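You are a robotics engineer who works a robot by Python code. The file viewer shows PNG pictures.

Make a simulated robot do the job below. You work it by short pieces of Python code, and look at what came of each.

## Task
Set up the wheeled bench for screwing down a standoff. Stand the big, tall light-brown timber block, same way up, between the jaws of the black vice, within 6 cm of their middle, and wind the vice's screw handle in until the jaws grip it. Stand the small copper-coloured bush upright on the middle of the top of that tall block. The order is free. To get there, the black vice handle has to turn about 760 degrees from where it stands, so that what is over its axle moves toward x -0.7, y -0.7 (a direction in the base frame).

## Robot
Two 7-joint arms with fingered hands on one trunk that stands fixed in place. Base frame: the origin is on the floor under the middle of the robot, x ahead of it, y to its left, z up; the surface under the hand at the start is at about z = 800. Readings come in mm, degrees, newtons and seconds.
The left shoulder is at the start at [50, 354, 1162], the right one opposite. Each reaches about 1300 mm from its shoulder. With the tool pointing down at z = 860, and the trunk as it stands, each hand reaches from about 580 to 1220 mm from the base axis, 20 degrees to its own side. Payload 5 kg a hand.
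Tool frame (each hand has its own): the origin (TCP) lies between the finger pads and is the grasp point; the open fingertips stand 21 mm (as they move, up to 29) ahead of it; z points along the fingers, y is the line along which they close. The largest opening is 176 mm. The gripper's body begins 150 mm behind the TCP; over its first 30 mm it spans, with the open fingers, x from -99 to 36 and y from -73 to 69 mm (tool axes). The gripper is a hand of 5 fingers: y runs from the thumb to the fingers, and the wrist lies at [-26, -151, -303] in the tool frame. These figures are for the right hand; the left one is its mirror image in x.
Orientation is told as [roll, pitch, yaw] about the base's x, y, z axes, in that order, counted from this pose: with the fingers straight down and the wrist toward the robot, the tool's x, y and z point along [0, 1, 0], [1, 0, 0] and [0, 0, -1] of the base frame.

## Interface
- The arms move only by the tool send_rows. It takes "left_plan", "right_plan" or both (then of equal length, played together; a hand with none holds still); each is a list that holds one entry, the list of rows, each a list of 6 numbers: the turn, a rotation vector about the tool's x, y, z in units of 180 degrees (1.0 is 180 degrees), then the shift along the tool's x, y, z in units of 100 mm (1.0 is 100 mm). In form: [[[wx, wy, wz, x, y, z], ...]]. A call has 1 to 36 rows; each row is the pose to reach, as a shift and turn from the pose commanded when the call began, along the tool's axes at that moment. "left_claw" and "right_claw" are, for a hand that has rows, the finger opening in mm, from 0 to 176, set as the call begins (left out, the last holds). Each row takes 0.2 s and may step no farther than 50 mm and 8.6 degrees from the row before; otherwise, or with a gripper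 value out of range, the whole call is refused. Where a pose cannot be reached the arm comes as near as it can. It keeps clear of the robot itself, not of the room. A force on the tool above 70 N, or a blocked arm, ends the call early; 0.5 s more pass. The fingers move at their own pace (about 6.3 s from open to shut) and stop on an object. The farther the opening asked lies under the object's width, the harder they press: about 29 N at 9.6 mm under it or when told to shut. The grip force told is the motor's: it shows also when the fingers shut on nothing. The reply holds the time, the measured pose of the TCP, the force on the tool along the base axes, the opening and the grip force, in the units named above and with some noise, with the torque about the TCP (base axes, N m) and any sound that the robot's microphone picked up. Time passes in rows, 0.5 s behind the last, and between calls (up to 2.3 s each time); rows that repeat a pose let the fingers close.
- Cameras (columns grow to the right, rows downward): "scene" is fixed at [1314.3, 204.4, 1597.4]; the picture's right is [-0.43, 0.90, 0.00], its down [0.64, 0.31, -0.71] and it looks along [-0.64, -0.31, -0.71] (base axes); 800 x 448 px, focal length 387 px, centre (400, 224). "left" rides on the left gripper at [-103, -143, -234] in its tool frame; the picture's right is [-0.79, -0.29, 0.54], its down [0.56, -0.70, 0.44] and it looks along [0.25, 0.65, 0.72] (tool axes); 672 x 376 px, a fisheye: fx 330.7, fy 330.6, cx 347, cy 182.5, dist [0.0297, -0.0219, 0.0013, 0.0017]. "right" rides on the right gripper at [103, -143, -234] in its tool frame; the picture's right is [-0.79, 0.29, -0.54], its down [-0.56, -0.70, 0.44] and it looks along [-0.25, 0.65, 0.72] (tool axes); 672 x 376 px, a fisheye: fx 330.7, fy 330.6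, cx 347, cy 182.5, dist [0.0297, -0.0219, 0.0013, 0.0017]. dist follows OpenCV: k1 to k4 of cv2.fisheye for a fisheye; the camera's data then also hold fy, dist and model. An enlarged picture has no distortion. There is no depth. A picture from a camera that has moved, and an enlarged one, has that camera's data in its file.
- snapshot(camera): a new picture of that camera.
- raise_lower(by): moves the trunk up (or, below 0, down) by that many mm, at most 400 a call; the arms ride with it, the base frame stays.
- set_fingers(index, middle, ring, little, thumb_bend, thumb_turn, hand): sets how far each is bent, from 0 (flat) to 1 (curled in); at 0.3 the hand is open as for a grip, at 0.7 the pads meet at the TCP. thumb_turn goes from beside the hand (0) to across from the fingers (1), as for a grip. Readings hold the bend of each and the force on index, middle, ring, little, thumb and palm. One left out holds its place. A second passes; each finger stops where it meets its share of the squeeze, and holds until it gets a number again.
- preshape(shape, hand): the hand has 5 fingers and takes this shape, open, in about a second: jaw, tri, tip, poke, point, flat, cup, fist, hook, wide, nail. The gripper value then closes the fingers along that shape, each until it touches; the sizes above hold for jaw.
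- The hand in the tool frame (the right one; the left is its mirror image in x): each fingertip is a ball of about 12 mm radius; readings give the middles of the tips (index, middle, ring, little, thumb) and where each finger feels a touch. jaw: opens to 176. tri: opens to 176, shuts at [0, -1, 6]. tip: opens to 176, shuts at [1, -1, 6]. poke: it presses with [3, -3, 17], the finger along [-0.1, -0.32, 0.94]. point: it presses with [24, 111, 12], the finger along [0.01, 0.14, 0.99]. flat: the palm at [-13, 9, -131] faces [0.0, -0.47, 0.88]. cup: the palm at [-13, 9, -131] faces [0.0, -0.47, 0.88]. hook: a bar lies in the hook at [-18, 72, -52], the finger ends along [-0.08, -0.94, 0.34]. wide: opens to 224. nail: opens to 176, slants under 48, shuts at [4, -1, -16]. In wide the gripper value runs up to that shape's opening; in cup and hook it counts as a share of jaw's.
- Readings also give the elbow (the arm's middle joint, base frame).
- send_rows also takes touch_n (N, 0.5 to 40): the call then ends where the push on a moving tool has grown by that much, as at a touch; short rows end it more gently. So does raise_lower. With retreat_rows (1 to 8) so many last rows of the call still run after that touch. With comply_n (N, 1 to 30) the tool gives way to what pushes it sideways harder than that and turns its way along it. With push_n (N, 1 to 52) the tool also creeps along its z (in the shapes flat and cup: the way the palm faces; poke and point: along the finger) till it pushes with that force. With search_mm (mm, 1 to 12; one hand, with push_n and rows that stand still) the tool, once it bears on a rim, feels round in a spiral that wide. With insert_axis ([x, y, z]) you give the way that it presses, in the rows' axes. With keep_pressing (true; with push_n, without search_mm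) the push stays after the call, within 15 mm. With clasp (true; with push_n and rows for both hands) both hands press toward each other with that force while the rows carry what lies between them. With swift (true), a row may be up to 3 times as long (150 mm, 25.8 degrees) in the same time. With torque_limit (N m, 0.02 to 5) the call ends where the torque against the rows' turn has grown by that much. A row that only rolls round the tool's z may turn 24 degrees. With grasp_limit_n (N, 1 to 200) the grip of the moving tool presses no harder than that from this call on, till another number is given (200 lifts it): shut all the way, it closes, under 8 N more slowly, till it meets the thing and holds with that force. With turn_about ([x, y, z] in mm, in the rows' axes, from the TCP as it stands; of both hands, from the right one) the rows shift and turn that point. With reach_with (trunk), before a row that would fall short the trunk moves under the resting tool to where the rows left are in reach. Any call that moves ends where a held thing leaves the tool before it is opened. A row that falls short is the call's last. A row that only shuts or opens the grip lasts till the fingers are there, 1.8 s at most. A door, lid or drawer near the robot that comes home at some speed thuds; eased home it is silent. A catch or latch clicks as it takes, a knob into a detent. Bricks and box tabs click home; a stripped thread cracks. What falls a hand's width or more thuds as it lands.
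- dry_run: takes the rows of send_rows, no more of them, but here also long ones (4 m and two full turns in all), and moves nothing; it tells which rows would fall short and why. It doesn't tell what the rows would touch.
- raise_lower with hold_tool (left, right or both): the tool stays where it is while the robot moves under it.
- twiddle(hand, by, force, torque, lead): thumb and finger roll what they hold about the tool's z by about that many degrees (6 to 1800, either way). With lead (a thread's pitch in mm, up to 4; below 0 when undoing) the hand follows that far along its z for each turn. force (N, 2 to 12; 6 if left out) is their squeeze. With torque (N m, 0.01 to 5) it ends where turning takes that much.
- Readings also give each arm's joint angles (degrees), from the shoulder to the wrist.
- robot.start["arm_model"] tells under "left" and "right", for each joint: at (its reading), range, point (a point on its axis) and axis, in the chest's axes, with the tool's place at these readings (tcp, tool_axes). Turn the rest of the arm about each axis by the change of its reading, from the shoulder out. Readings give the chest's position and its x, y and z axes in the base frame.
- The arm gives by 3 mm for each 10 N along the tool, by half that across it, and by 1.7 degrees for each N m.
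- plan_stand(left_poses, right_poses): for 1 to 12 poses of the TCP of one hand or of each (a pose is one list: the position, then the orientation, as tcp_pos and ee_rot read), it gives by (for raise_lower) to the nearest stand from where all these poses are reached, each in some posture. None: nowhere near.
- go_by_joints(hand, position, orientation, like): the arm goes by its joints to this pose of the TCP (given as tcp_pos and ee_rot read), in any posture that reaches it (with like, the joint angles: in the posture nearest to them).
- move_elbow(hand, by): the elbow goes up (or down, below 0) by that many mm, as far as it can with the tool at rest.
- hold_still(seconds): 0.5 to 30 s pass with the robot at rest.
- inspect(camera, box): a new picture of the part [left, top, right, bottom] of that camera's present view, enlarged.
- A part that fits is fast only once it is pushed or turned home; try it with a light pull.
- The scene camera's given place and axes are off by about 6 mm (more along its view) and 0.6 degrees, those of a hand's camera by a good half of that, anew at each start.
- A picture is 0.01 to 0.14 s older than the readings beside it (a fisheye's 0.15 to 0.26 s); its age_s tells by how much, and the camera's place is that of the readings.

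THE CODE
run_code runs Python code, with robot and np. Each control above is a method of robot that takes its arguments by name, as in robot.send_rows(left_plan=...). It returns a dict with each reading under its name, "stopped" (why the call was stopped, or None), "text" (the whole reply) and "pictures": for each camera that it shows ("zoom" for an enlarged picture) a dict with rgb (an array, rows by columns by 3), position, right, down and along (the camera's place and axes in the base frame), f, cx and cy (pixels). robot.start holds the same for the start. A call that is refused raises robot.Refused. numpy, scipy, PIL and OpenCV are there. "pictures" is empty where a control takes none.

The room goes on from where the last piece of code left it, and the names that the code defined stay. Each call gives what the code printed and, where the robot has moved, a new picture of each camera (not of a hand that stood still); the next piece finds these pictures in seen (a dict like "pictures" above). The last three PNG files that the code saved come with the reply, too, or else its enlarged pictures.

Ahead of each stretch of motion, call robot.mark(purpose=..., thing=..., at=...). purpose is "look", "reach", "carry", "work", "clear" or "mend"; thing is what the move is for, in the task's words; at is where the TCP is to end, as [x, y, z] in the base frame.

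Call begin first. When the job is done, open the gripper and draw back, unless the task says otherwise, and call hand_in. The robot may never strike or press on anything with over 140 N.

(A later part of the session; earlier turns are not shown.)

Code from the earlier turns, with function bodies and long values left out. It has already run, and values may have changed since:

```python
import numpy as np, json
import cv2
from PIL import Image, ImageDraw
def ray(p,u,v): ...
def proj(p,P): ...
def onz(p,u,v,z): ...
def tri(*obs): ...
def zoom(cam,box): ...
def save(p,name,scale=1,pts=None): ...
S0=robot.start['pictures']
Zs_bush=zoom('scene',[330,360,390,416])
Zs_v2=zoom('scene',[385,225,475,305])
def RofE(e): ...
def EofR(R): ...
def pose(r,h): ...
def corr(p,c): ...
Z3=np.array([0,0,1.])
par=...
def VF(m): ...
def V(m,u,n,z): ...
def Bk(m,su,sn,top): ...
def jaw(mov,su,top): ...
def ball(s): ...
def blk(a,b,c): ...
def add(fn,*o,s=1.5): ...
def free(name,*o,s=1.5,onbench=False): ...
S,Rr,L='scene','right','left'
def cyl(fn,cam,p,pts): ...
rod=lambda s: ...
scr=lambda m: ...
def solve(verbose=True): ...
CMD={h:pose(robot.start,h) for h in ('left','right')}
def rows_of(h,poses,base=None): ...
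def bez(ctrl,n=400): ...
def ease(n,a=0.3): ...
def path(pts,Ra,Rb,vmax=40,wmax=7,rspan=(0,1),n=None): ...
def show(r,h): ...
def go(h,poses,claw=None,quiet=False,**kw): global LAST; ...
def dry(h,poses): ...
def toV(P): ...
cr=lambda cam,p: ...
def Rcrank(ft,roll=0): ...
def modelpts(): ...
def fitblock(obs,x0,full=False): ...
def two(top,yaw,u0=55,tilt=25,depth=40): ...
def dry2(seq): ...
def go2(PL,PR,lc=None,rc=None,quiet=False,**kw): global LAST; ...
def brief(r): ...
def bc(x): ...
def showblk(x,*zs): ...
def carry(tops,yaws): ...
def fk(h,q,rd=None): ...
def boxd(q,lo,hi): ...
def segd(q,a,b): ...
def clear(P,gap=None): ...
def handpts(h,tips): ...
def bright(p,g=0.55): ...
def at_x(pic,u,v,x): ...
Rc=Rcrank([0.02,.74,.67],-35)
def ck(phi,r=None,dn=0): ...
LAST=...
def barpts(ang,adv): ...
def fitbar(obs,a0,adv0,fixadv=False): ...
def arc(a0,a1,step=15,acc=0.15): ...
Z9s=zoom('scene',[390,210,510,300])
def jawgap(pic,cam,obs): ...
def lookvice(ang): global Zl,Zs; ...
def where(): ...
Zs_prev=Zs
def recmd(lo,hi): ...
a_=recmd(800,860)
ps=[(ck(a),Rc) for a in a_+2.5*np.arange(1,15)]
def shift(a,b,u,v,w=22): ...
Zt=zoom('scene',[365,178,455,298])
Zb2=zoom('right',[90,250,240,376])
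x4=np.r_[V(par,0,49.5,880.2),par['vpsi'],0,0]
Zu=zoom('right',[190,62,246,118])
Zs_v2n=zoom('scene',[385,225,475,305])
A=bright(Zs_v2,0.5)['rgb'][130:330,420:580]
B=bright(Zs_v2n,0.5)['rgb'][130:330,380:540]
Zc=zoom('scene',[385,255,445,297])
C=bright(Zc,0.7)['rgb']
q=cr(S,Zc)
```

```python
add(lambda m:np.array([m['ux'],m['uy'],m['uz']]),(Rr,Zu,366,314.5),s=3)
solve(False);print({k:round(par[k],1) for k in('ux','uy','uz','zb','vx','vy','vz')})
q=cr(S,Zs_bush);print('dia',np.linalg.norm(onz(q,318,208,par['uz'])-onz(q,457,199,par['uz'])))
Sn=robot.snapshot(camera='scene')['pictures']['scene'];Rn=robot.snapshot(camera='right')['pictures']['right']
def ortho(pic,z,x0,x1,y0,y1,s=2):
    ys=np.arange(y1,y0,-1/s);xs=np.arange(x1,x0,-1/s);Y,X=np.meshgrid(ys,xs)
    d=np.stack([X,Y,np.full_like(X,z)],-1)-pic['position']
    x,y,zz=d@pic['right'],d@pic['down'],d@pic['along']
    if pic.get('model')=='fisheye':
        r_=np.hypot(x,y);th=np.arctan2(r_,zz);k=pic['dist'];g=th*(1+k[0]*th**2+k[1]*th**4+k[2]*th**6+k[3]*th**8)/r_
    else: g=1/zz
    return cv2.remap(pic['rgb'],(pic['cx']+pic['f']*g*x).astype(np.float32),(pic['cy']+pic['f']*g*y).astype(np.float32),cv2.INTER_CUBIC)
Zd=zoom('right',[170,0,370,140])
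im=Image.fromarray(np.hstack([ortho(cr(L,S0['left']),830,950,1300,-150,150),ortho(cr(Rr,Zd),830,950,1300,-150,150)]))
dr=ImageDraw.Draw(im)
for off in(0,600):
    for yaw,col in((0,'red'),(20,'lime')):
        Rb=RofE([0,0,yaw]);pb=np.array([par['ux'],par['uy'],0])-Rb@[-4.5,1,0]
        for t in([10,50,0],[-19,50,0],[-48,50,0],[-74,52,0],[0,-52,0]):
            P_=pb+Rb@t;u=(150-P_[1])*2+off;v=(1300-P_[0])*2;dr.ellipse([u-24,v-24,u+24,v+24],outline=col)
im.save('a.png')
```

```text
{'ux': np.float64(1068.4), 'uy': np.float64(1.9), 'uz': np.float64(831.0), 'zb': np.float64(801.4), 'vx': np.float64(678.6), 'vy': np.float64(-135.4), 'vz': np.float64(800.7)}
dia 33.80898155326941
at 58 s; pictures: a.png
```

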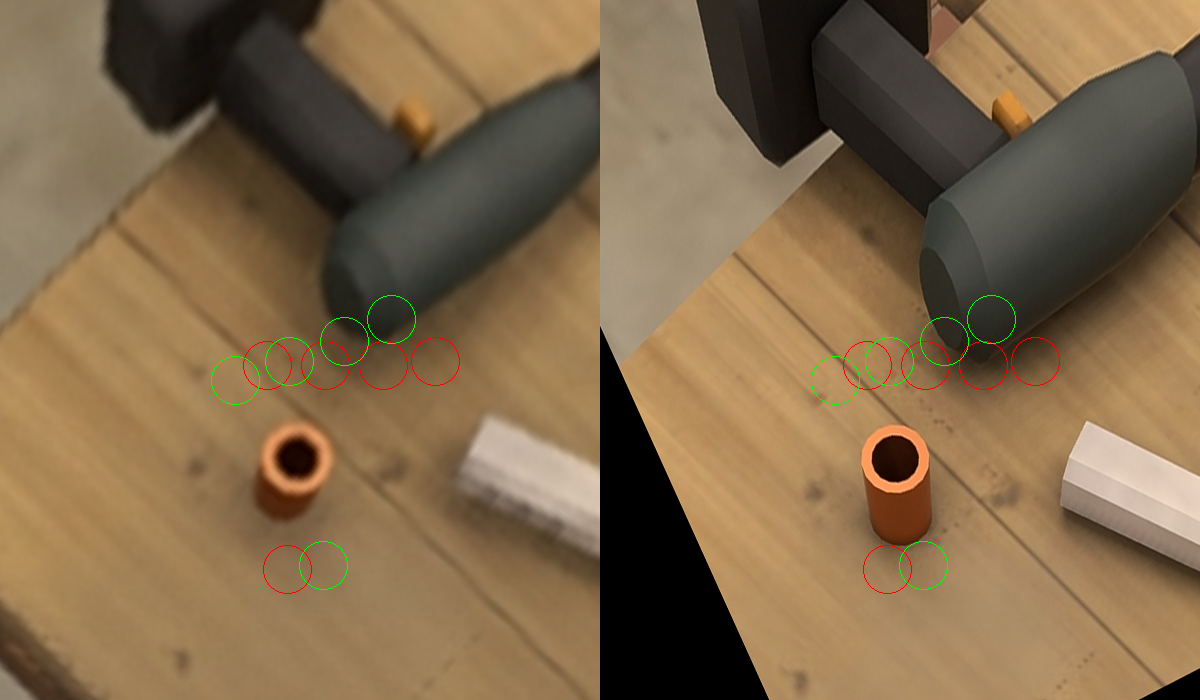

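```python
o,U,N=VF(par)
pl,Rl=CMD['left'];tb=-0.62*U+0.79*Z3
end=pl+20*tb+130*N+20*U+[0,0,20]
ps=path(bez([pl,pl+16*tb,pl+18*tb+10*N,pl+18*tb+60*N,end]),Rl,Rl,vmax=22)
Rb=RofE([0,0,25]);off=np.array([-4.5,1,0]);pb=np.array([par['ux'],par['uy'],par['zb']+27])-Rb@off
pr,Rr_=CMD['right'];hov=pb+[0,0,62]
pq=path(bez([pr,pr+0.6*(hov-pr)*[1,1,0],hov+[0,0,80],hov]),Rr_,Rb,vmax=27,rspan=(0,0.8))
print(len(ps),len(pq))
d1=dry('left',ps);d2=dry('right',pq+[(pb,Rb)])
if d1['text'].startswith('every row'):
    robot.mark(purpose='clear',thing="vice's screw handle",at=[float(x) for x in end])
    r=go('left',ps)
    if d2['text'].startswith('every row'):
        robot.mark(purpose='reach',thing='small copper-coloured bush',at=[float(x) for x in pb])
        r=robot.preshape(shape='tri',hand='right');LAST=r;print(r['right_fingertips'],r['right_gripper_width'])
        r=go('right',pq,claw=60)
```

```text
9 19
every row is in reach
left fingertips at the last pose, as now bent (base frame): [[425.0, 20.0, 645.0], [312.0, 104.0, 512.0], [325.0, 125.0, 500.0], [337.0, 143.0, 501.0], [275.0, 70.0, 454.0]]
every row is in reach
right fingertips at the last pose, as now bent (base frame): [[1128.0, 43.0, 818.0], [1141.0, 16.0, 818.0], [1153.0, -9.0, 825.0], [1165.0, -32.0, 847.0], [998.0, -28.0, 820.0]]
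t 60.3 stopped None
  left tcp_pos [326.6, 49.8, 506.2]
  left ee_rot [-38.7, -39.0, -24.0]
  left contact_force [-0.2, 0.4, 0.1]
  left torque [-0.01, 0.0, -0.03]
  left gripper_width 233.6
  left grasp_force 0.0
  left bend [0.0, 0.85, 0.85, 0.85, 0.52, 0.98]
  left finger forces [0.1, 0.1, 0.1, 0.0, 0.0, 0.1]
  left fingertips [[-20.9, 167.5, -43.3], [16.0, -22.8, -48.2], [42.1, -27.5, -55.8], [60.4, -24.4, -67.0], [0.3, -75.5, 4.5]]
  left joint angles [-15.7, 42.9, -45.7, 113.1, 12.6, 17.5, 26.6]
  left elbow [-75.6, 674.9, 799.5]
  * left joints allow a turn about the tool's z of [230.0, -80.0]
  chest [46.8, 0.2, 1165.6]
[[14.7, 99.3, 6.0], [-16.3, 100.2, 7.3], [-43.5, -13.3, -90.3], [-64.9, -15.2, -99.2], [-0.1, -99.3, 3.7]] 172.7
t 65.6 stopped None
  right tcp_pos [1064.8, 3.8, 886.3]
  right ee_rot [-0.1, 0.5, 24.8]
  right contact_force [0.3, -0.2, 0.6]
  right torque [0.01, -0.1, -0.03]
  right gripper_width 59.8
  right grasp_force 0.0
  right bend [0.56, 0.56, 0.95, 0.96, 0.56, 1.0]
  right finger forces [0.0, 0.1, 0.0, 0.1, 0.0, 0.1]
  right fingertips [[15.2, 42.7, 7.2], [-15.0, 41.8, 7.2], [-43.4, -12.1, -96.6], [-64.1, -14.5, -107.9], [0.3, -44.1, 5.0]]
  right joint angles [101.8, 3.6, -96.1, 43.9, 85.9, -54.1, 18.9]
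  right elbow [549.8, -349.0, 1201.8]
  * right joints allow a turn about the tool's z of [50.0, -20.0]
  chest [47.3, 0.1, 1163.8]
at 66 s; pictures: scene, right, left
```

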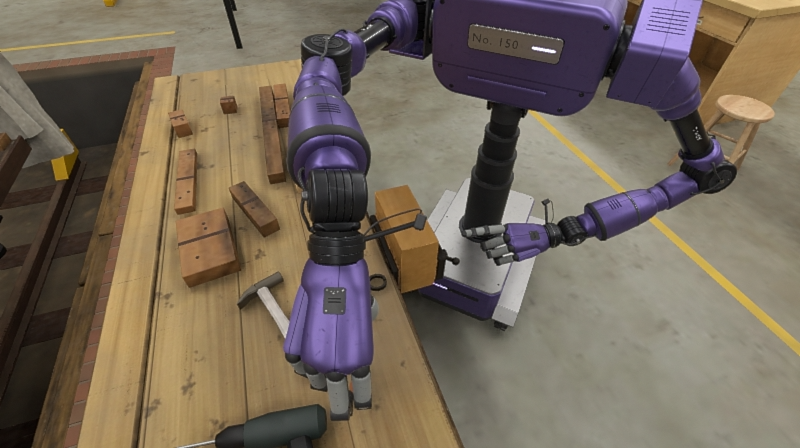

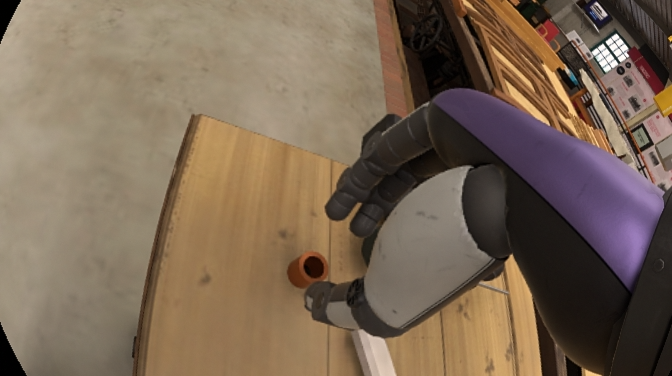

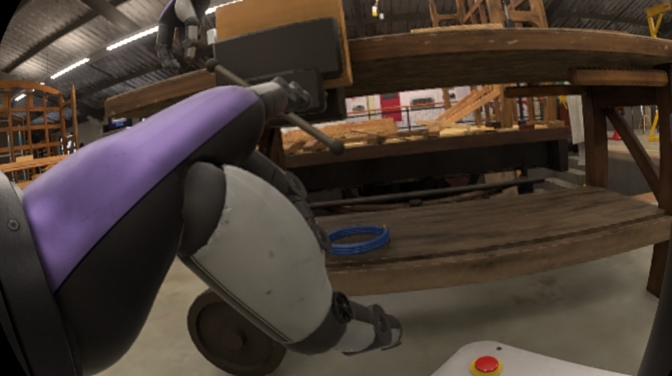

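```python
print(CMD['right'][0],LAST['right_tcp_pos'])
Zu2=zoom('right',[270,230,350,310]);q=cr(Rr,Zu2)
B=np.array([par['ux'],par['uy'],par['uz']])
ring=lambda c,r=17:[np.array(c)+[r*np.cos(a),r*np.sin(a),0] for a in np.arange(0,6.28,0.3927)]
save(q,'a.png',pts=[B]+ring(B)+ring(B-[0,0,29.6]));print(proj(q,B))
Zs=zoom('scene',[390,210,510,300]);save(cr(S,Zs),'b.png',pts=barpts(791.3,21))
```

```text
[1065.641    5.576  890.434] [1064.8, 3.8, 886.3]
[388.735 287.151]
at 66 s; pictures: a.png, b.png
```

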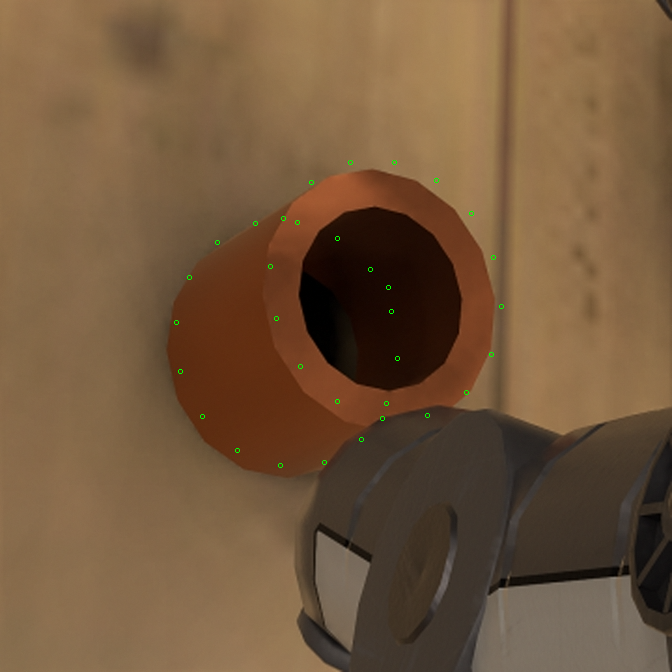

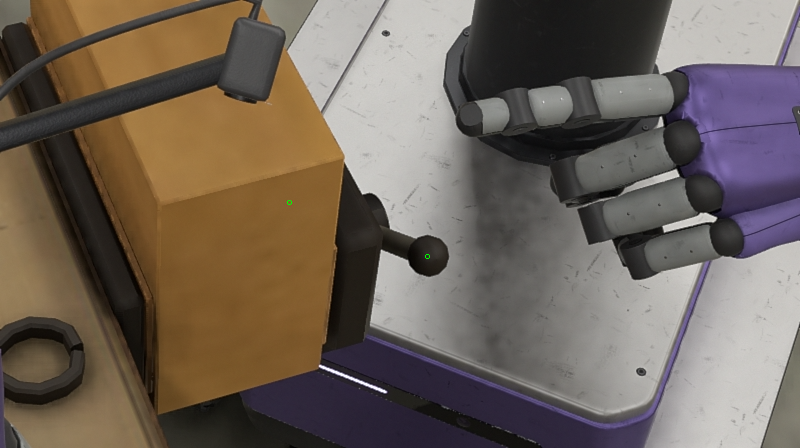

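```python
B2=onz(q,380,298,par['uz']);print(B2)
B=(B+2*B2)/3
CMD['right']=pose(LAST,'right');pr,Rr_=CMD['right']
pb=np.array([B[0],B[1],par['zb']+26])-Rb@[0,1,0]
robot.mark(purpose='reach',thing='small copper-coloured bush',at=[float(x) for x in pb])
ps=path(bez([pr,pb+[0,0,45],pb+[0,0,30],pb]),Rr_,Rb,vmax=13,rspan=(0,0.5))
r=go('right',ps,quiet=True);print(pb,r['right_tcp_pos'],r['right_contact_force'],r['right_finger forces'])
if np.linalg.norm(r['right_contact_force'])<3 and max(r['right_finger forces'])<1:
    r=go('right',[CMD['right']],claw=15,grasp_limit_n=12)
Zu3=zoom('right',[275,205,365,295]);save(Zu3,'a.png')
```

```text
[1066.452    1.622  831.038]
[1066.211    1.299  827.434] [1067.6, 3.0, 827.5] [0.0, 0.6, -0.5] [0.1, 0.0, 0.0, 0.1, 0.0, 0.0]
t 69.1 stopped None
  right tcp_pos [1067.6, 2.9, 827.4]
  right ee_rot [0.2, 0.0, 25.0]
  right contact_force [0.1, 0.9, -0.2]
  right torque [0.01, 0.01, -0.03]
  right gripper_width 24.6
  right grasp_force 8.8
  right bend [0.65, 0.65, 0.99, 1.0, 0.64, 1.0]
  right finger forces [4.3, 3.9, 0.0, 0.0, 7.6, 0.0]
  right fingertips [[16.1, 23.0, 7.2], [-16.0, 23.1, 7.3], [-42.5, -12.2, -108.3], [-63.9, -11.5, -118.9], [-0.5, -28.2, 5.3]]
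  right joint angles [98.5, 4.1, -97.9, 44.5, 84.4, -49.7, 20.1]
  right elbow [548.9, -353.8, 1178.5]
  * left_mean force [-0.05, -0.01, 0.03]
  * right_mean force [0.14, 0.07, 0.33]
  * right_touch [[11.0, 14.1, 7.1], [-9.6, 15.4, 7.4], None, None, [0.6, -15.3, 5.0]]
  * right joints allow a turn about the tool's z of [50.0, -20.0]
  chest [46.7, 0.5, 1164.4]
at 69 s; pictures: scene, right, a.png
```

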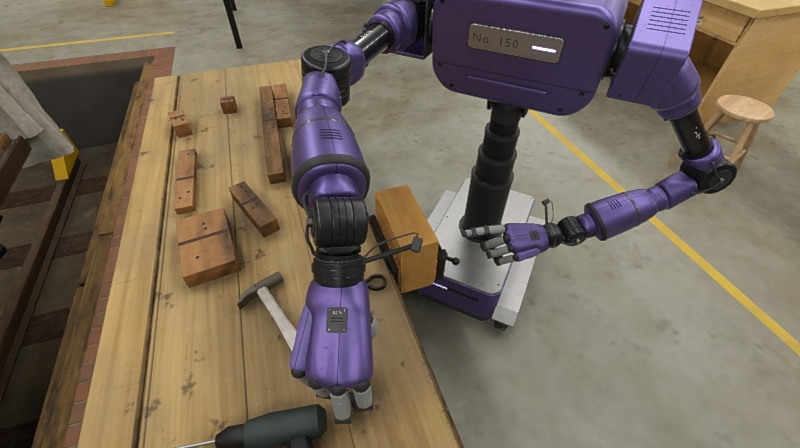

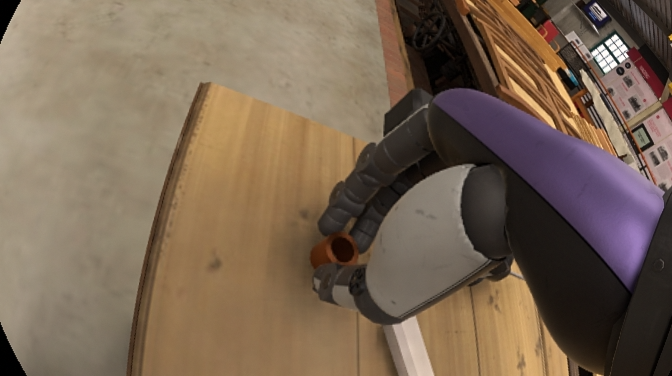

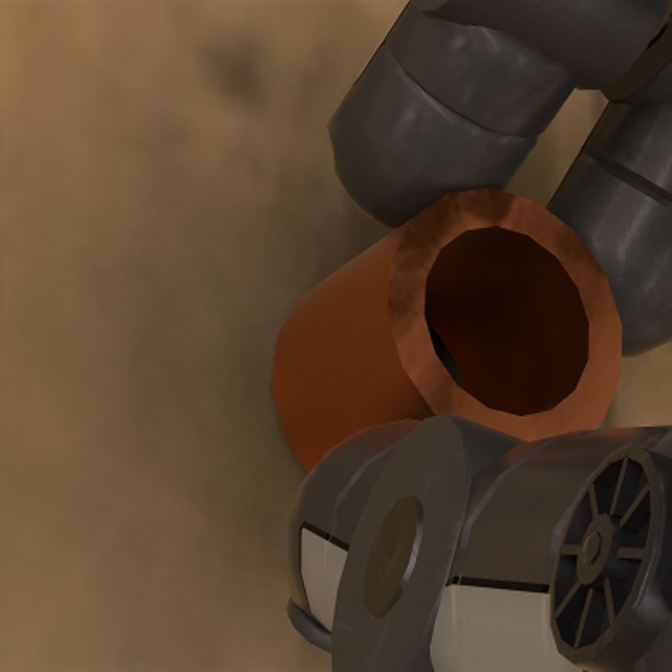

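```python
x4=fitblock([((1,-1,1),Rr,Zb2,503,114),((1,1,1),Rr,Zb2,173,265),((-1,-1,1),S,Zt,269,51),((-1,1,1),S,Zt,391,25),((1,-1,1),S,Zt,369,272),((1,1,1),S,Zt,508,236),((1,1,0),S,Zt,490,396)],x4)
ctr=x4[:3].copy()
CMD['right']=pose(LAST,'right');pr,Rr_=CMD['right'];hz=pr[2]-par['zb']
pt=ctr+[0,0,hz]-Rb@[0.5,1.3,0];hov=pt+[0,0,14]
ps=path(bez([pr,pr+[0,0,90],pr+[-20,-5,170],hov+[120,30,90],hov+[0,0,70],hov]),Rr_,Rb,vmax=32)
print(len(ps),[round(clear(p-[0,0,hz])) for p,_ in ps])
d=dry('right',ps+[(pt,Rb)])
if d['text'].startswith('every row'):
    robot.mark(purpose='carry',thing='small copper-coloured bush',at=[float(x) for x in pt])
    r=go('right',ps);print(hov)
    Zu4=zoom('right',[275,205,365,295]);save(Zu4,'a.png')
    Zt2=zoom('scene',[365,165,455,255]);save(cr(S,Zt2),'b.png',pts=ring(ctr)+list(bc(x4).values()))
    Zr2=zoom('right',[170,110,450,376]);save(cr(Rr,Zr2),'c.png',pts=ring(ctr)+list(bc(x4).values()))
```

```text
top centre,yaw,roll,pitch [644.021 -99.803 880.2    44.868   0.      0.   ] in vice frame [  0.597  49.638 880.2  ] res [-0.7  0.5  1.1  0.6  0.4  0.2 -0.  -0.2  0.9  0.8  0.4  1.  -0.5  1. ]
22 [3, 14, 32, 55, 79, 101, 118, 131, 141, 148, 144, 120, 100, 86, 79, 73, 66, 56, 43, 28, 17, 13]
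every row is in reach
right fingertips at the last pose, as now bent (base frame): [[657.0, -77.0, 898.0], [670.0, -106.0, 898.0], [649.0, -146.0, 1014.0], [658.0, -165.0, 1024.0], [617.0, -113.0, 900.0]]
t 74.0 stopped None
  right tcp_pos [642.5, -101.2, 919.7]
  right ee_rot [0.1, 0.0, 25.0]
  right contact_force [0.5, 0.5, -1.7]
  right torque [0.03, -0.02, 0.01]
  right gripper_width 23.6
  right grasp_force 11.8
  right bend [0.65, 0.65, 1.0, 1.0, 0.64, 1.0]
  right finger forces [6.1, 6.4, 0.0, 0.1, 10.5, 0.1]
  right fingertips [[14.7, 23.2, 6.7], [-16.0, 23.1, 7.3], [-44.5, -8.3, -113.9], [-64.4, -9.1, -124.1], [-0.8, -27.4, 4.3]]
  right joint angles [116.8, 39.3, -102.8, 128.7, 65.7, -65.7, 72.7]
  right elbow [433.7, -642.7, 1294.4]
  * right_touch [[9.9, 14.2, 6.5], [-9.4, 14.8, 7.0], None, None, [0.9, -15.8, 5.8]]
  * right joints allow a turn about the tool's z of [150.0, -220.0]
  chest [46.3, 0.4, 1164.6]
[ 643.054 -100.806  920.166]
at 74 s; pictures: scene, right, a.png, b.png, c.png
```

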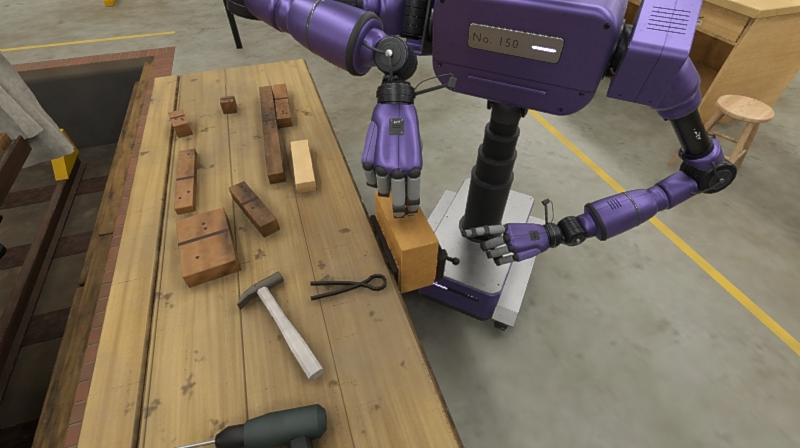

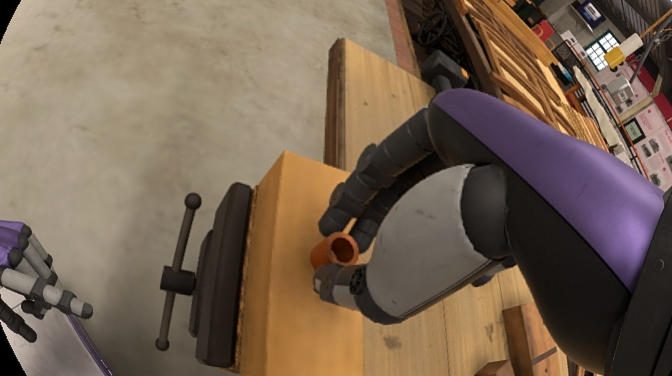

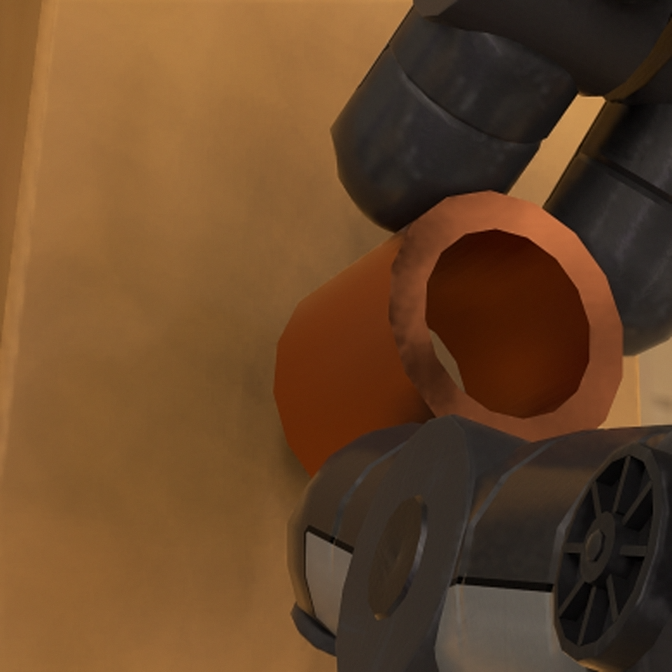

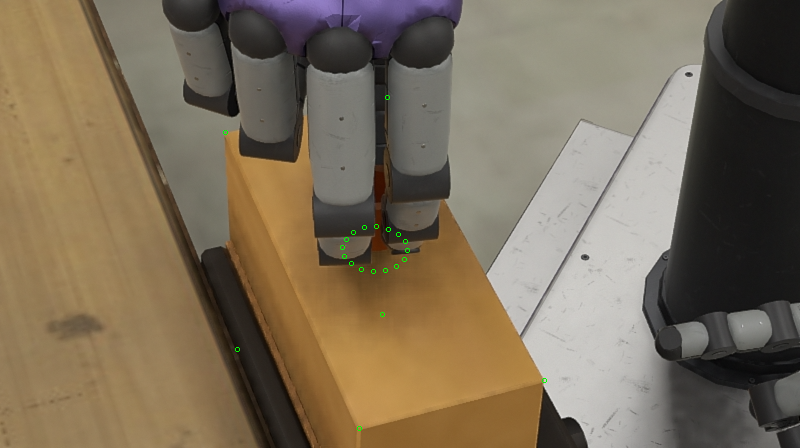

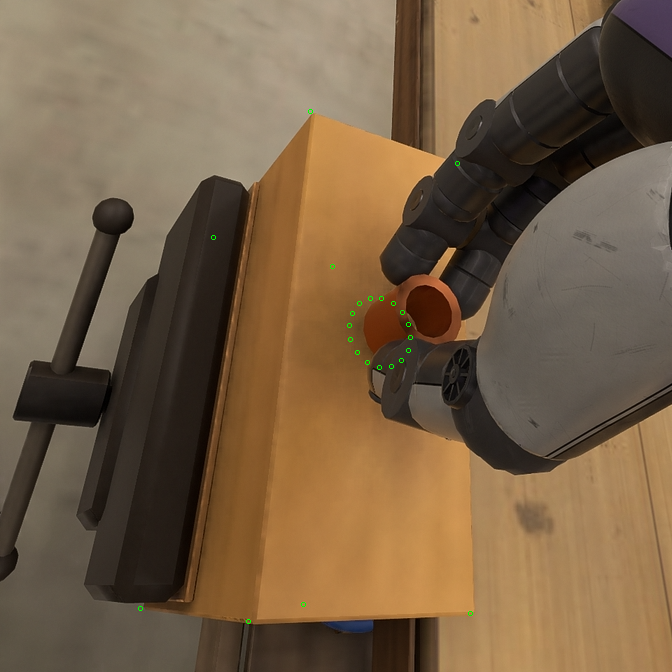

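```python
pr,Rr_=CMD['right']
ps=[(pr+[0.5,0,-z],Rr_) for z in(4,8,10.5,12.5,14,15.5,17,18.5,20)]
r=go('right',ps,touch_n=3)
if r['stopped'] and abs(r['right_tcp_pos'][2]-pt[2])<4:
    up=np.array([625,-300,1130.])
    robot.mark(purpose='clear',thing='small copper-coloured bush',at=[float(x) for x in up])
    r=go('right',[CMD['right']],claw=56)
    Zu5=zoom('right',[265,195,375,305]);save(Zu5,'a.png')
```

```text
t 75.7 stopped stopped in row 6 (right hand): the force on the tool changed by as much as was asked; the commanded pose now lies on the row's line, as far along as the tool got
  right tcp_pos [642.1, -101.2, 908.0]
  right ee_rot [0.2, -0.1, 24.9]
  right contact_force [0.1, -0.6, -0.1]
  right torque [-0.01, 0.0, 0.03]
  right gripper_width 23.5
  right grasp_force 12.1
  right bend [0.65, 0.65, 1.0, 1.0, 0.64, 1.0]
  right finger forces [6.3, 6.6, 0.1, 0.0, 11.0, 0.0]
  right fingertips [[14.7, 23.2, 6.7], [-16.0, 23.1, 7.3], [-44.5, -8.3, -113.9], [-64.4, -9.1, -124.1], [-0.8, -27.4, 4.3]]
  right joint angles [115.5, 39.2, -103.1, 128.8, 64.1, -65.6, 73.3]
  right elbow [441.0, -642.1, 1287.1]
  * right_touch [[9.5, 13.6, 6.4], [-8.7, 14.9, 7.2], None, None, [-0.7, -16.1, 5.5]]
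  * right joints allow a turn about the tool's z of [150.0, -220.0]
  * stopped in row 6 (right hand) the force on the tool changed by as much as was asked; the commanded pose now lies on the row's line, as far along as the tool got
  chest [46.4, 0.5, 1164.6]
t 77.3 stopped None
  right tcp_pos [642.0, -101.1, 908.0]
  right ee_rot [0.1, 0.0, 25.0]
  right contact_force [0.5, 0.2, 0.2]
  right torque [-0.01, 0.0, 0.0]
  right gripper_width 54.5
  right grasp_force 0.1
  right bend [0.57, 0.57, 0.95, 0.96, 0.58, 1.0]
  right finger forces [0.0, 0.0, 0.0, 0.0, 0.0, 0.0]
  right fingertips [[14.9, 40.3, 6.9], [-15.4, 41.0, 6.8], [-44.2, -11.8, -97.7], [-62.7, -14.8, -107.8], [-0.4, -41.9, 4.9]]
  right joint angles [115.6, 39.2, -103.1, 128.8, 64.1, -65.7, 73.3]
  right elbow [441.0, -642.1, 1287.1]
  * left_mean force [-0.03, 0.03, 0.04]
  * right_mean force [0.09, -0.23, -0.01]
  * right joints allow a turn about the tool's z of [150.0, -220.0]
  chest [46.4, 0.4, 1164.6]
at 77 s; pictures: scene, right, a.png
```

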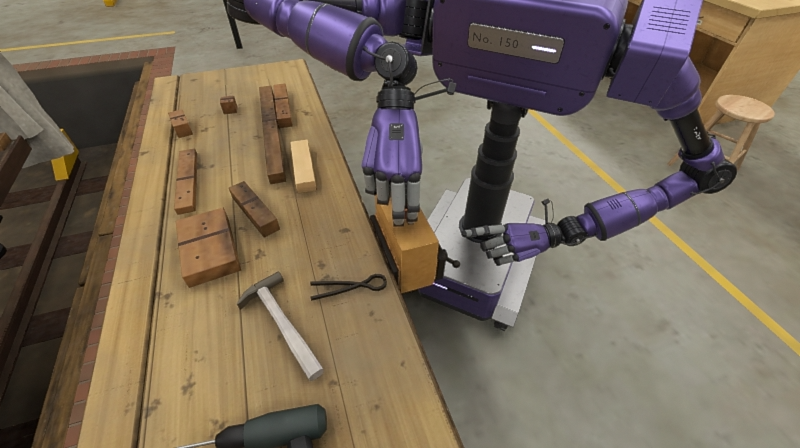

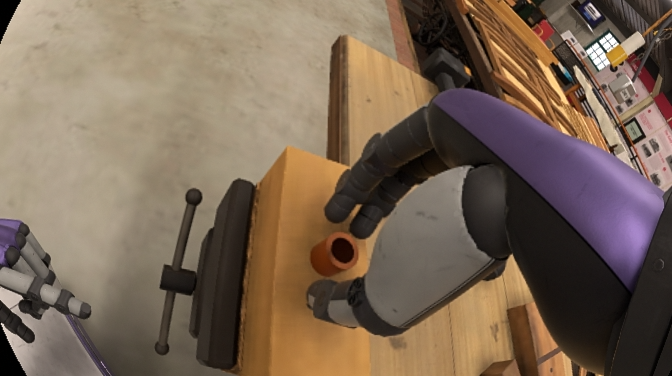

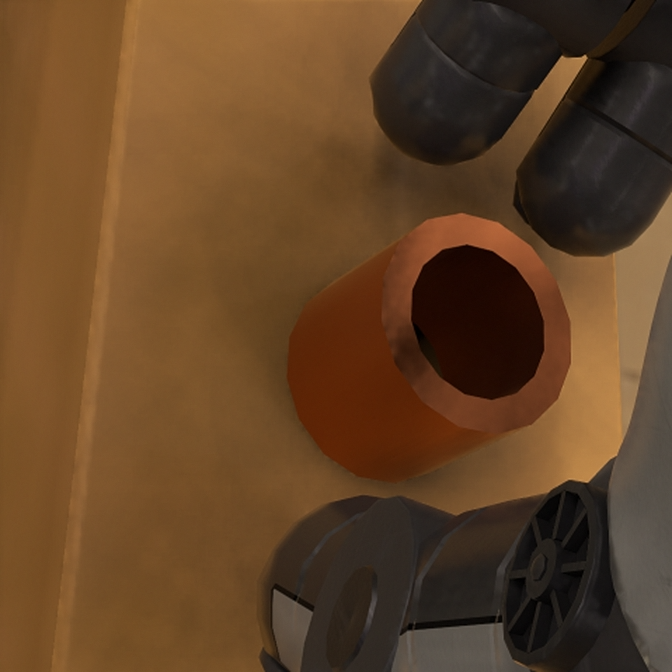

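```python
Zs_a=zoom('scene',[390,210,510,300])
pr,Rr_=CMD['right'];up=np.array([650,-230,1100.])
ps=path(bez([pr,pr+[0,0,90],pr+[0,0,150],up]),Rr_,Rr_,vmax=30)
d=dry('right',ps)
robot.mark(purpose='clear',thing='small copper-coloured bush',at=[float(x) for x in up])
r=go('right',ps,claw=130)
Zs_b=zoom('scene',[390,210,510,300]);Zf=zoom('scene',[370,175,450,255])
save(cr(S,Zs_a),'a.png',pts=barpts(791.3,21));save(cr(S,Zs_b),'b.png',pts=barpts(791.3,21));save(cr(S,Zf),'c.png',pts=[ctr+[0,0,29.6]]+list(bc(x4).values()))
```

```text
every row is in reach
right fingertips at the last pose, as now bent (base frame): [[680.0, -199.0, 1093.0], [694.0, -226.0, 1093.0], [657.0, -274.0, 1197.0], [663.0, -292.0, 1207.0], [612.0, -248.0, 1094.0]]
t 79.9 stopped None
  right tcp_pos [650.7, -228.1, 1100.2]
  right ee_rot [0.3, -0.5, 24.8]
  right contact_force [0.3, -0.8, 0.0]
  right torque [0.07, 0.01, -0.02]
  right gripper_width 132.2
  right grasp_force 0.1
  right bend [0.4, 0.41, 0.95, 0.96, 0.4, 0.99]
  right finger forces [0.0, 0.0, 0.1, 0.0, 0.0, 0.0]
  right fingertips [[15.0, 77.3, 7.5], [-14.4, 75.9, 6.9], [-43.5, -11.4, -96.8], [-62.7, -14.8, -107.8], [-0.2, -79.1, 6.0]]
  right joint angles [128.3, 54.1, -93.8, 123.8, 89.7, -71.5, 48.8]
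  right elbow [325.8, -736.2, 1329.2]
  * right joints allow a turn about the tool's z of [160.0, -200.0]
  chest [46.5, 0.3, 1163.8]
at 80 s; pictures: scene, right, a.png, b.png, c.png
```

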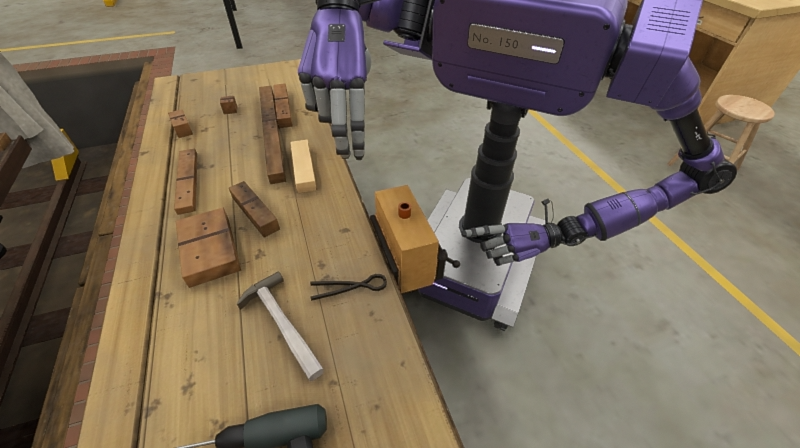

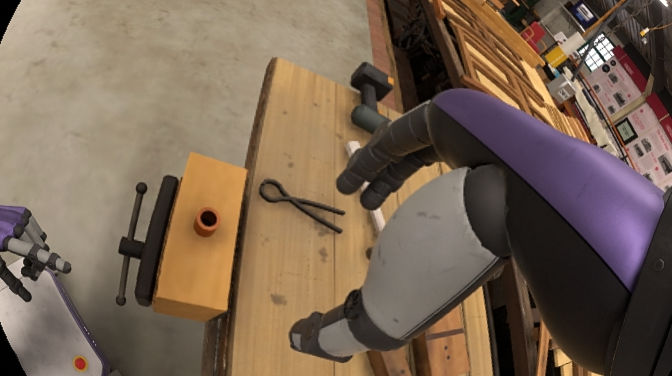

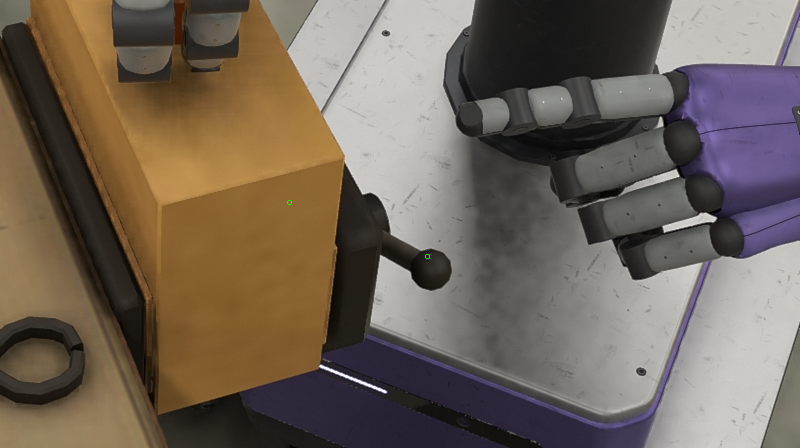

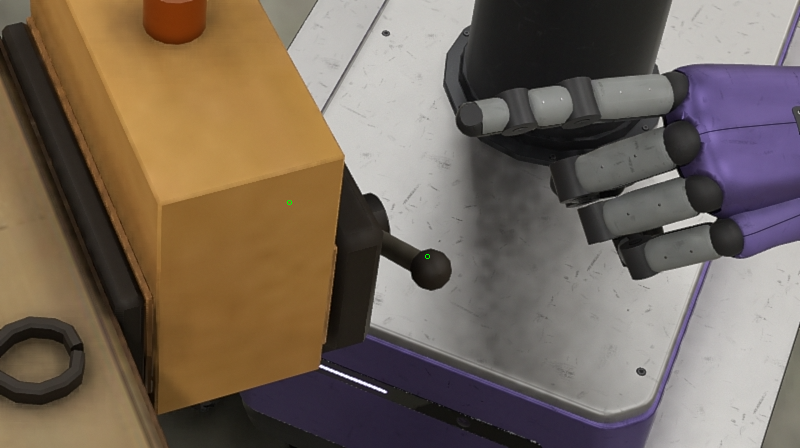

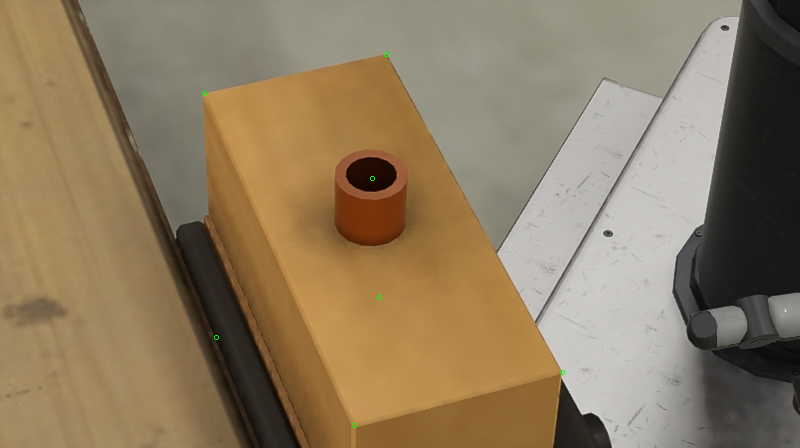

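```python
fitbar([(1,S,Zs_b,432,269)],787,20)
print('ball 77->80',shift(Zs_a,Zs_b,432,269,60),' 66->77',shift(Zs,Zs_a,428,256,60))
for nm,uv in dict(topF=(160,203),botN=(321,370),botF=(158,412),fixjaw=(20,25),mjaw=(364,340),mjaw2=(372,300),liner=(333,250),screw=(641,371)).items():
    print(nm,shift(Zs,Zs_a,*uv,16),shift(Zs,Zs_b,*uv,16))
Zr3=zoom('right',[110,140,270,325])
Bt,e=tri((cr(S,Zf),371,174.5),(cr(Rr,Zu5),477,322));print('bush top',Bt,e,toV(Bt)-toV(ctr))
fitbar([(1,Rr,Zr2,114,216)],791,20.5,True)
save(bright(Zr3,0.8),'a.png')
print(CMD['left'],pose(LAST,'left'),LAST['left_fingertips'][0])
```

```text
turned, advance [787.568  20.008] [ 0. -0.  0.]
ball 77->80 [0.01 0.  ]  66->77 [ 2.9  13.04]
topF [-6.31 42.82] [-5.11 46.03]
botN [ 0.38 -0.02] [ 0.43 -0.03]
botF [ 0.03 -0.05] [ 0.05 -0.05]
fixjaw [ 0.01 -0.01] [0.08 0.04]
mjaw [ 0.1  -0.07] [0.03 0.07]
mjaw2 [0.15 0.04] [0.14 0.05]
liner [0.2  0.13] [0.2  0.11]
screw [ 0.09 -0.13] [ 0.06 -0.13]
bush top [ 642.883 -101.537  910.486] [0.2, 0.2] [-2.03  -0.425 30.286]
turned, advance [790.499  20.534] [-2.  -0.2  0.3]
(array([326.219,  50.947, 507.2  ]), array([[ 0.697,  0.686,  0.209],
       [ 0.551, -0.326, -0.768],
       [-0.459,  0.651, -0.605]])) (array([324.7,  50.5, 506.2]), array([[ 0.675,  0.712,  0.192],
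       [ 0.554, -0.317, -0.77 ],
       [-0.487,  0.627, -0.608]])) [-20.9, 167.5, -43.3]
at 80 s; pictures: a.png
```

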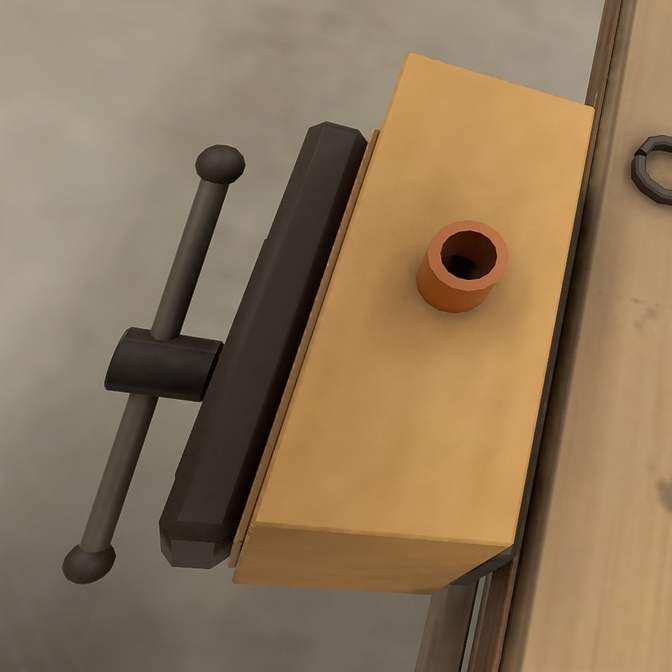

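```python
tip=np.array(LAST['left_fingertips'][0]);PITCH=9.2;RC=90
CMD['left']=pose(LAST,'left');pl,Rl=CMD['left'];t_now=pl+Rl@tip
tp=np.vstack([bez([t_now,ck(820,dn=70)+Rc@tip,ck(820,dn=30)+Rc@tip,ck(818,dn=0)+Rc@tip,ck(822)+Rc@tip,ck(831)+Rc@tip])])
ps=[(q-Rq@tip,Rq) for q,Rq in path(tp,Rl,Rc,vmax=20,rspan=(0,0.5))]
ps+=[(ck(a),Rc) for a in np.arange(833.5,846.1,2.5)]
print(len(ps),[toV(p+R@tip).round(0).tolist() for p,R in ps])
d=dry('left',ps)
if d['text'].startswith('every row'):
    robot.mark(purpose='mend',thing="vice's screw handle",at=[float(x) for x in ps[-1][0]])
    r=go('left',ps);where()
    Zs_c=zoom('scene',[390,210,510,300]);save(cr(S,Zs_c),'b.png',pts=barpts(787.57,20))
    Zr4=zoom('right',[110,140,270,325]);save(bright(Zr4,0.8),'a.png');print(shift(Zr3,Zr4,220,164,60))
```

```text
16 [[-74.0, 286.0, 648.0], [-77.0, 274.0, 649.0], [-80.0, 257.0, 649.0], [-83.0, 238.0, 650.0], [-86.0, 220.0, 651.0], [-87.0, 202.0, 651.0], [-88.0, 183.0, 651.0], [-88.0, 166.0, 648.0], [-85.0, 159.0, 639.0], [-84.0, 159.0, 634.0], [-83.0, 159.0, 631.0], [-81.0, 159.0, 627.0], [-79.0, 159.0, 624.0], [-77.0, 159.0, 620.0], [-75.0, 159.0, 617.0], [-73.0, 158.0, 614.0]]
every row is in reach
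left fingertips at the last pose, as now bent (base frame): [[517.0, -75.0, 614.0], [389.0, 0.0, 489.0], [399.0, 21.0, 475.0], [411.0, 40.0, 474.0], [347.0, -37.0, 437.0]]
t 83.5 stopped None
  left tcp_pos [403.6, -53.0, 485.6]
  left ee_rot [-42.0, -35.8, -20.3]
  left contact_force [-2.6, -4.9, 9.1]
  left torque [0.52, -1.17, -0.51]
  left gripper_width 237.5
  left grasp_force 5.2
  left bend [0.0, 0.85, 0.85, 0.85, 0.52, 0.98]
  left finger forces [9.1, 0.0, 0.0, 0.0, 0.0, 0.0]
  left fingertips [[-19.1, 171.2, -46.1], [16.0, -22.8, -48.2], [42.1, -27.5, -55.8], [60.4, -24.4, -67.0], [0.3, -75.5, 4.5]]
  left joint angles [-5.4, 30.7, -50.0, 106.2, 14.2, 8.4, 27.9]
  left elbow [-20.3, 584.9, 724.3]
  * left_touch [[-11.6, 160.3, -52.2], None, None, None, None]
  * left joints allow a turn about the tool's z of [250.0, -60.0]
  chest [46.2, 0.1, 1163.8]
nominal [-78.805 159.325 621.022] 120.08417535587878 91.0734589113623
tip [-74.846 158.413 623.897] 119.74960429617192 86.20820711746305
touch [-69.67  170.231 617.127] 125.4191147890853 85.49184659097443
[-6.78 -7.36]
at 83 s; pictures: scene, left, b.png, a.png
```

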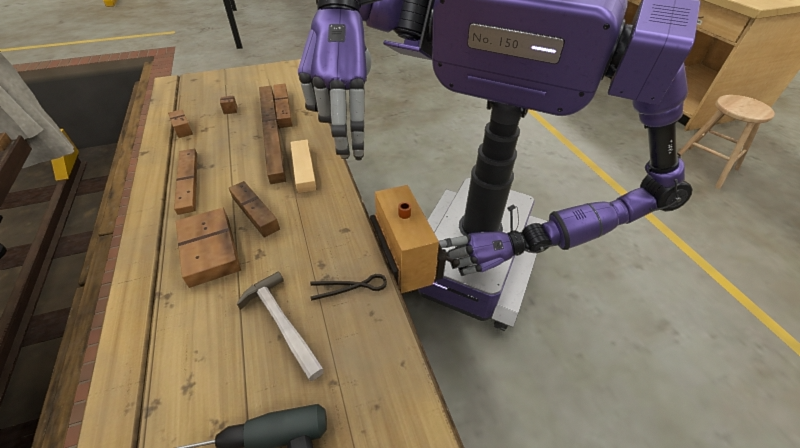

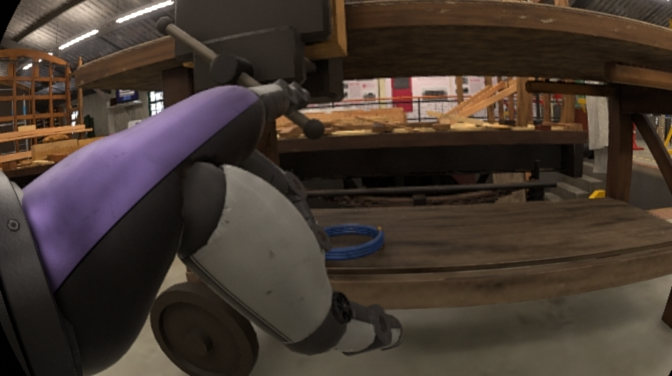

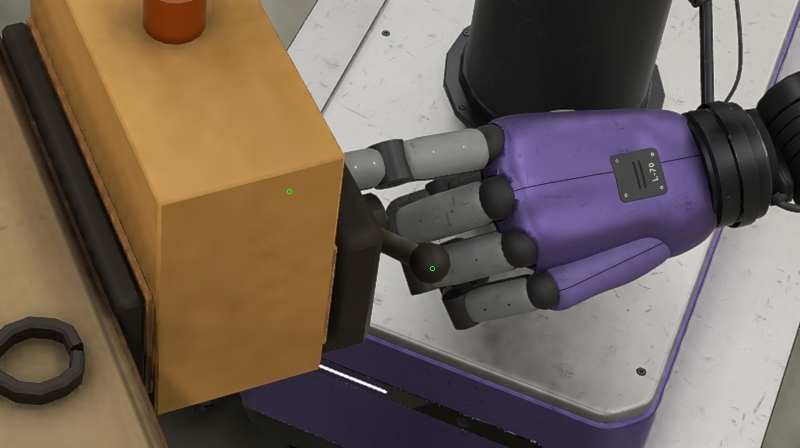

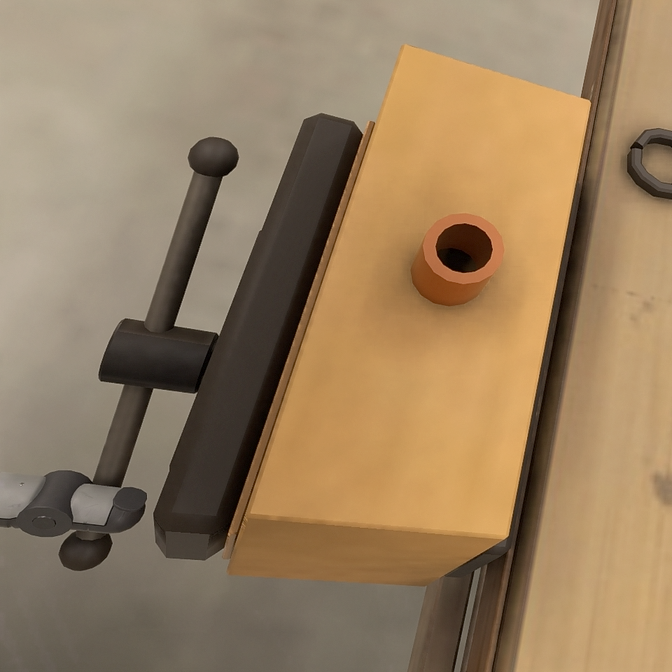

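```python
def ang(Z):
    s=shift(Zs_b,Z,432,269,50);return s
r=go('left',[(ck(a),Rc) for a in (848.5,851,853.5,855.5,857)]);where()
Zs_d=zoom('scene',[390,210,510,300])
pl,Rl=CMD['left'];tb=-0.62*U+0.79*Z3
end=pl+42*tb+140*N+20*U
ps=path(bez([pl,ck(840),ck(826),ck(826,dn=5),ck(826,dn=50),end]),Rl,Rl,vmax=20)
print([toV(p+R@tip).round(0).tolist() for p,R in ps])
robot.mark(purpose='clear',thing="vice's screw handle",at=[float(x) for x in end])
r=go('left',ps)
Zs_e=zoom('scene',[390,210,510,300])
save(cr(S,Zs_d),'a.png',pts=barpts(787.57,20));save(cr(S,Zs_e),'b.png',pts=barpts(787.57,20));print(ang(Zs_e))
```

```text
t 85.0 stopped None
  left tcp_pos [411.0, -46.9, 475.2]
  left ee_rot [-40.7, -37.6, -21.6]
  left contact_force [-5.9, -7.5, 12.3]
  left torque [0.9, -2.07, -0.82]
  left gripper_width 238.6
  left grasp_force 8.5
  left bend [0.0, 0.85, 0.85, 0.85, 0.52, 0.98]
  left finger forces [15.8, 0.0, 0.1, 0.0, 0.0, 0.1]
  left fingertips [[-26.0, 171.4, -47.8], [16.0, -22.8, -48.2], [42.1, -27.5, -55.8], [60.4, -24.4, -67.0], [0.3, -75.5, 4.5]]
  left joint angles [-3.6, 31.3, -51.1, 104.0, 13.8, 10.8, 27.9]
  left elbow [-7.6, 588.9, 721.6]
  * left_touch [[-16.8, 161.6, -55.1], None, None, None, None]
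  * left joints allow a turn about the tool's z of [250.0, -60.0]
  chest [46.0, 0.1, 1163.8]
nominal [-74.139 160.829 614.206] 125.28715151941287 90.82643411852789
tip [-75.4   161.394 621.923] 120.68942090281604 87.68034715627581
touch [-67.621 172.933 615.576] 127.07672103328399 84.75668046498058
[[-64.0, 158.0, 604.0], [-70.0, 159.0, 613.0], [-79.0, 161.0, 627.0], [-84.0, 174.0, 638.0], [-84.0, 193.0, 640.0], [-82.0, 212.0, 640.0], [-80.0, 230.0, 639.0], [-77.0, 249.0, 638.0], [-74.0, 267.0, 637.0], [-71.0, 283.0, 635.0], [-68.0, 294.0, 634.0], [-67.0, 298.0, 634.0]]
t 88.3 stopped None
  left tcp_pos [308.9, 50.1, 502.4]
  left ee_rot [-43.4, -34.2, -18.5]
  left contact_force [0.7, 0.0, -0.4]
  left torque [-0.01, -0.06, -0.02]
  left gripper_width 233.5
  left grasp_force 0.1
  left bend [0.0, 0.85, 0.85, 0.85, 0.52, 0.98]
  left finger forces [0.1, 0.1, 0.0, 0.1, 0.1, 0.0]
  left fingertips [[-21.5, 168.2, -43.3], [16.0, -22.8, -48.2], [42.1, -27.5, -55.8], [60.4, -24.4, -67.0], [0.3, -75.5, 4.5]]
  left joint angles [-19.2, 42.1, -44.0, 114.3, 15.7, 15.6, 27.6]
  left elbow [-97.5, 670.5, 802.4]
  * left joints allow a turn about the tool's z of [230.0, -70.0]
  chest [46.5, 0.3, 1163.8]
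[ -3.   -13.48]
at 88 s; pictures: scene, left, a.png, b.png
```

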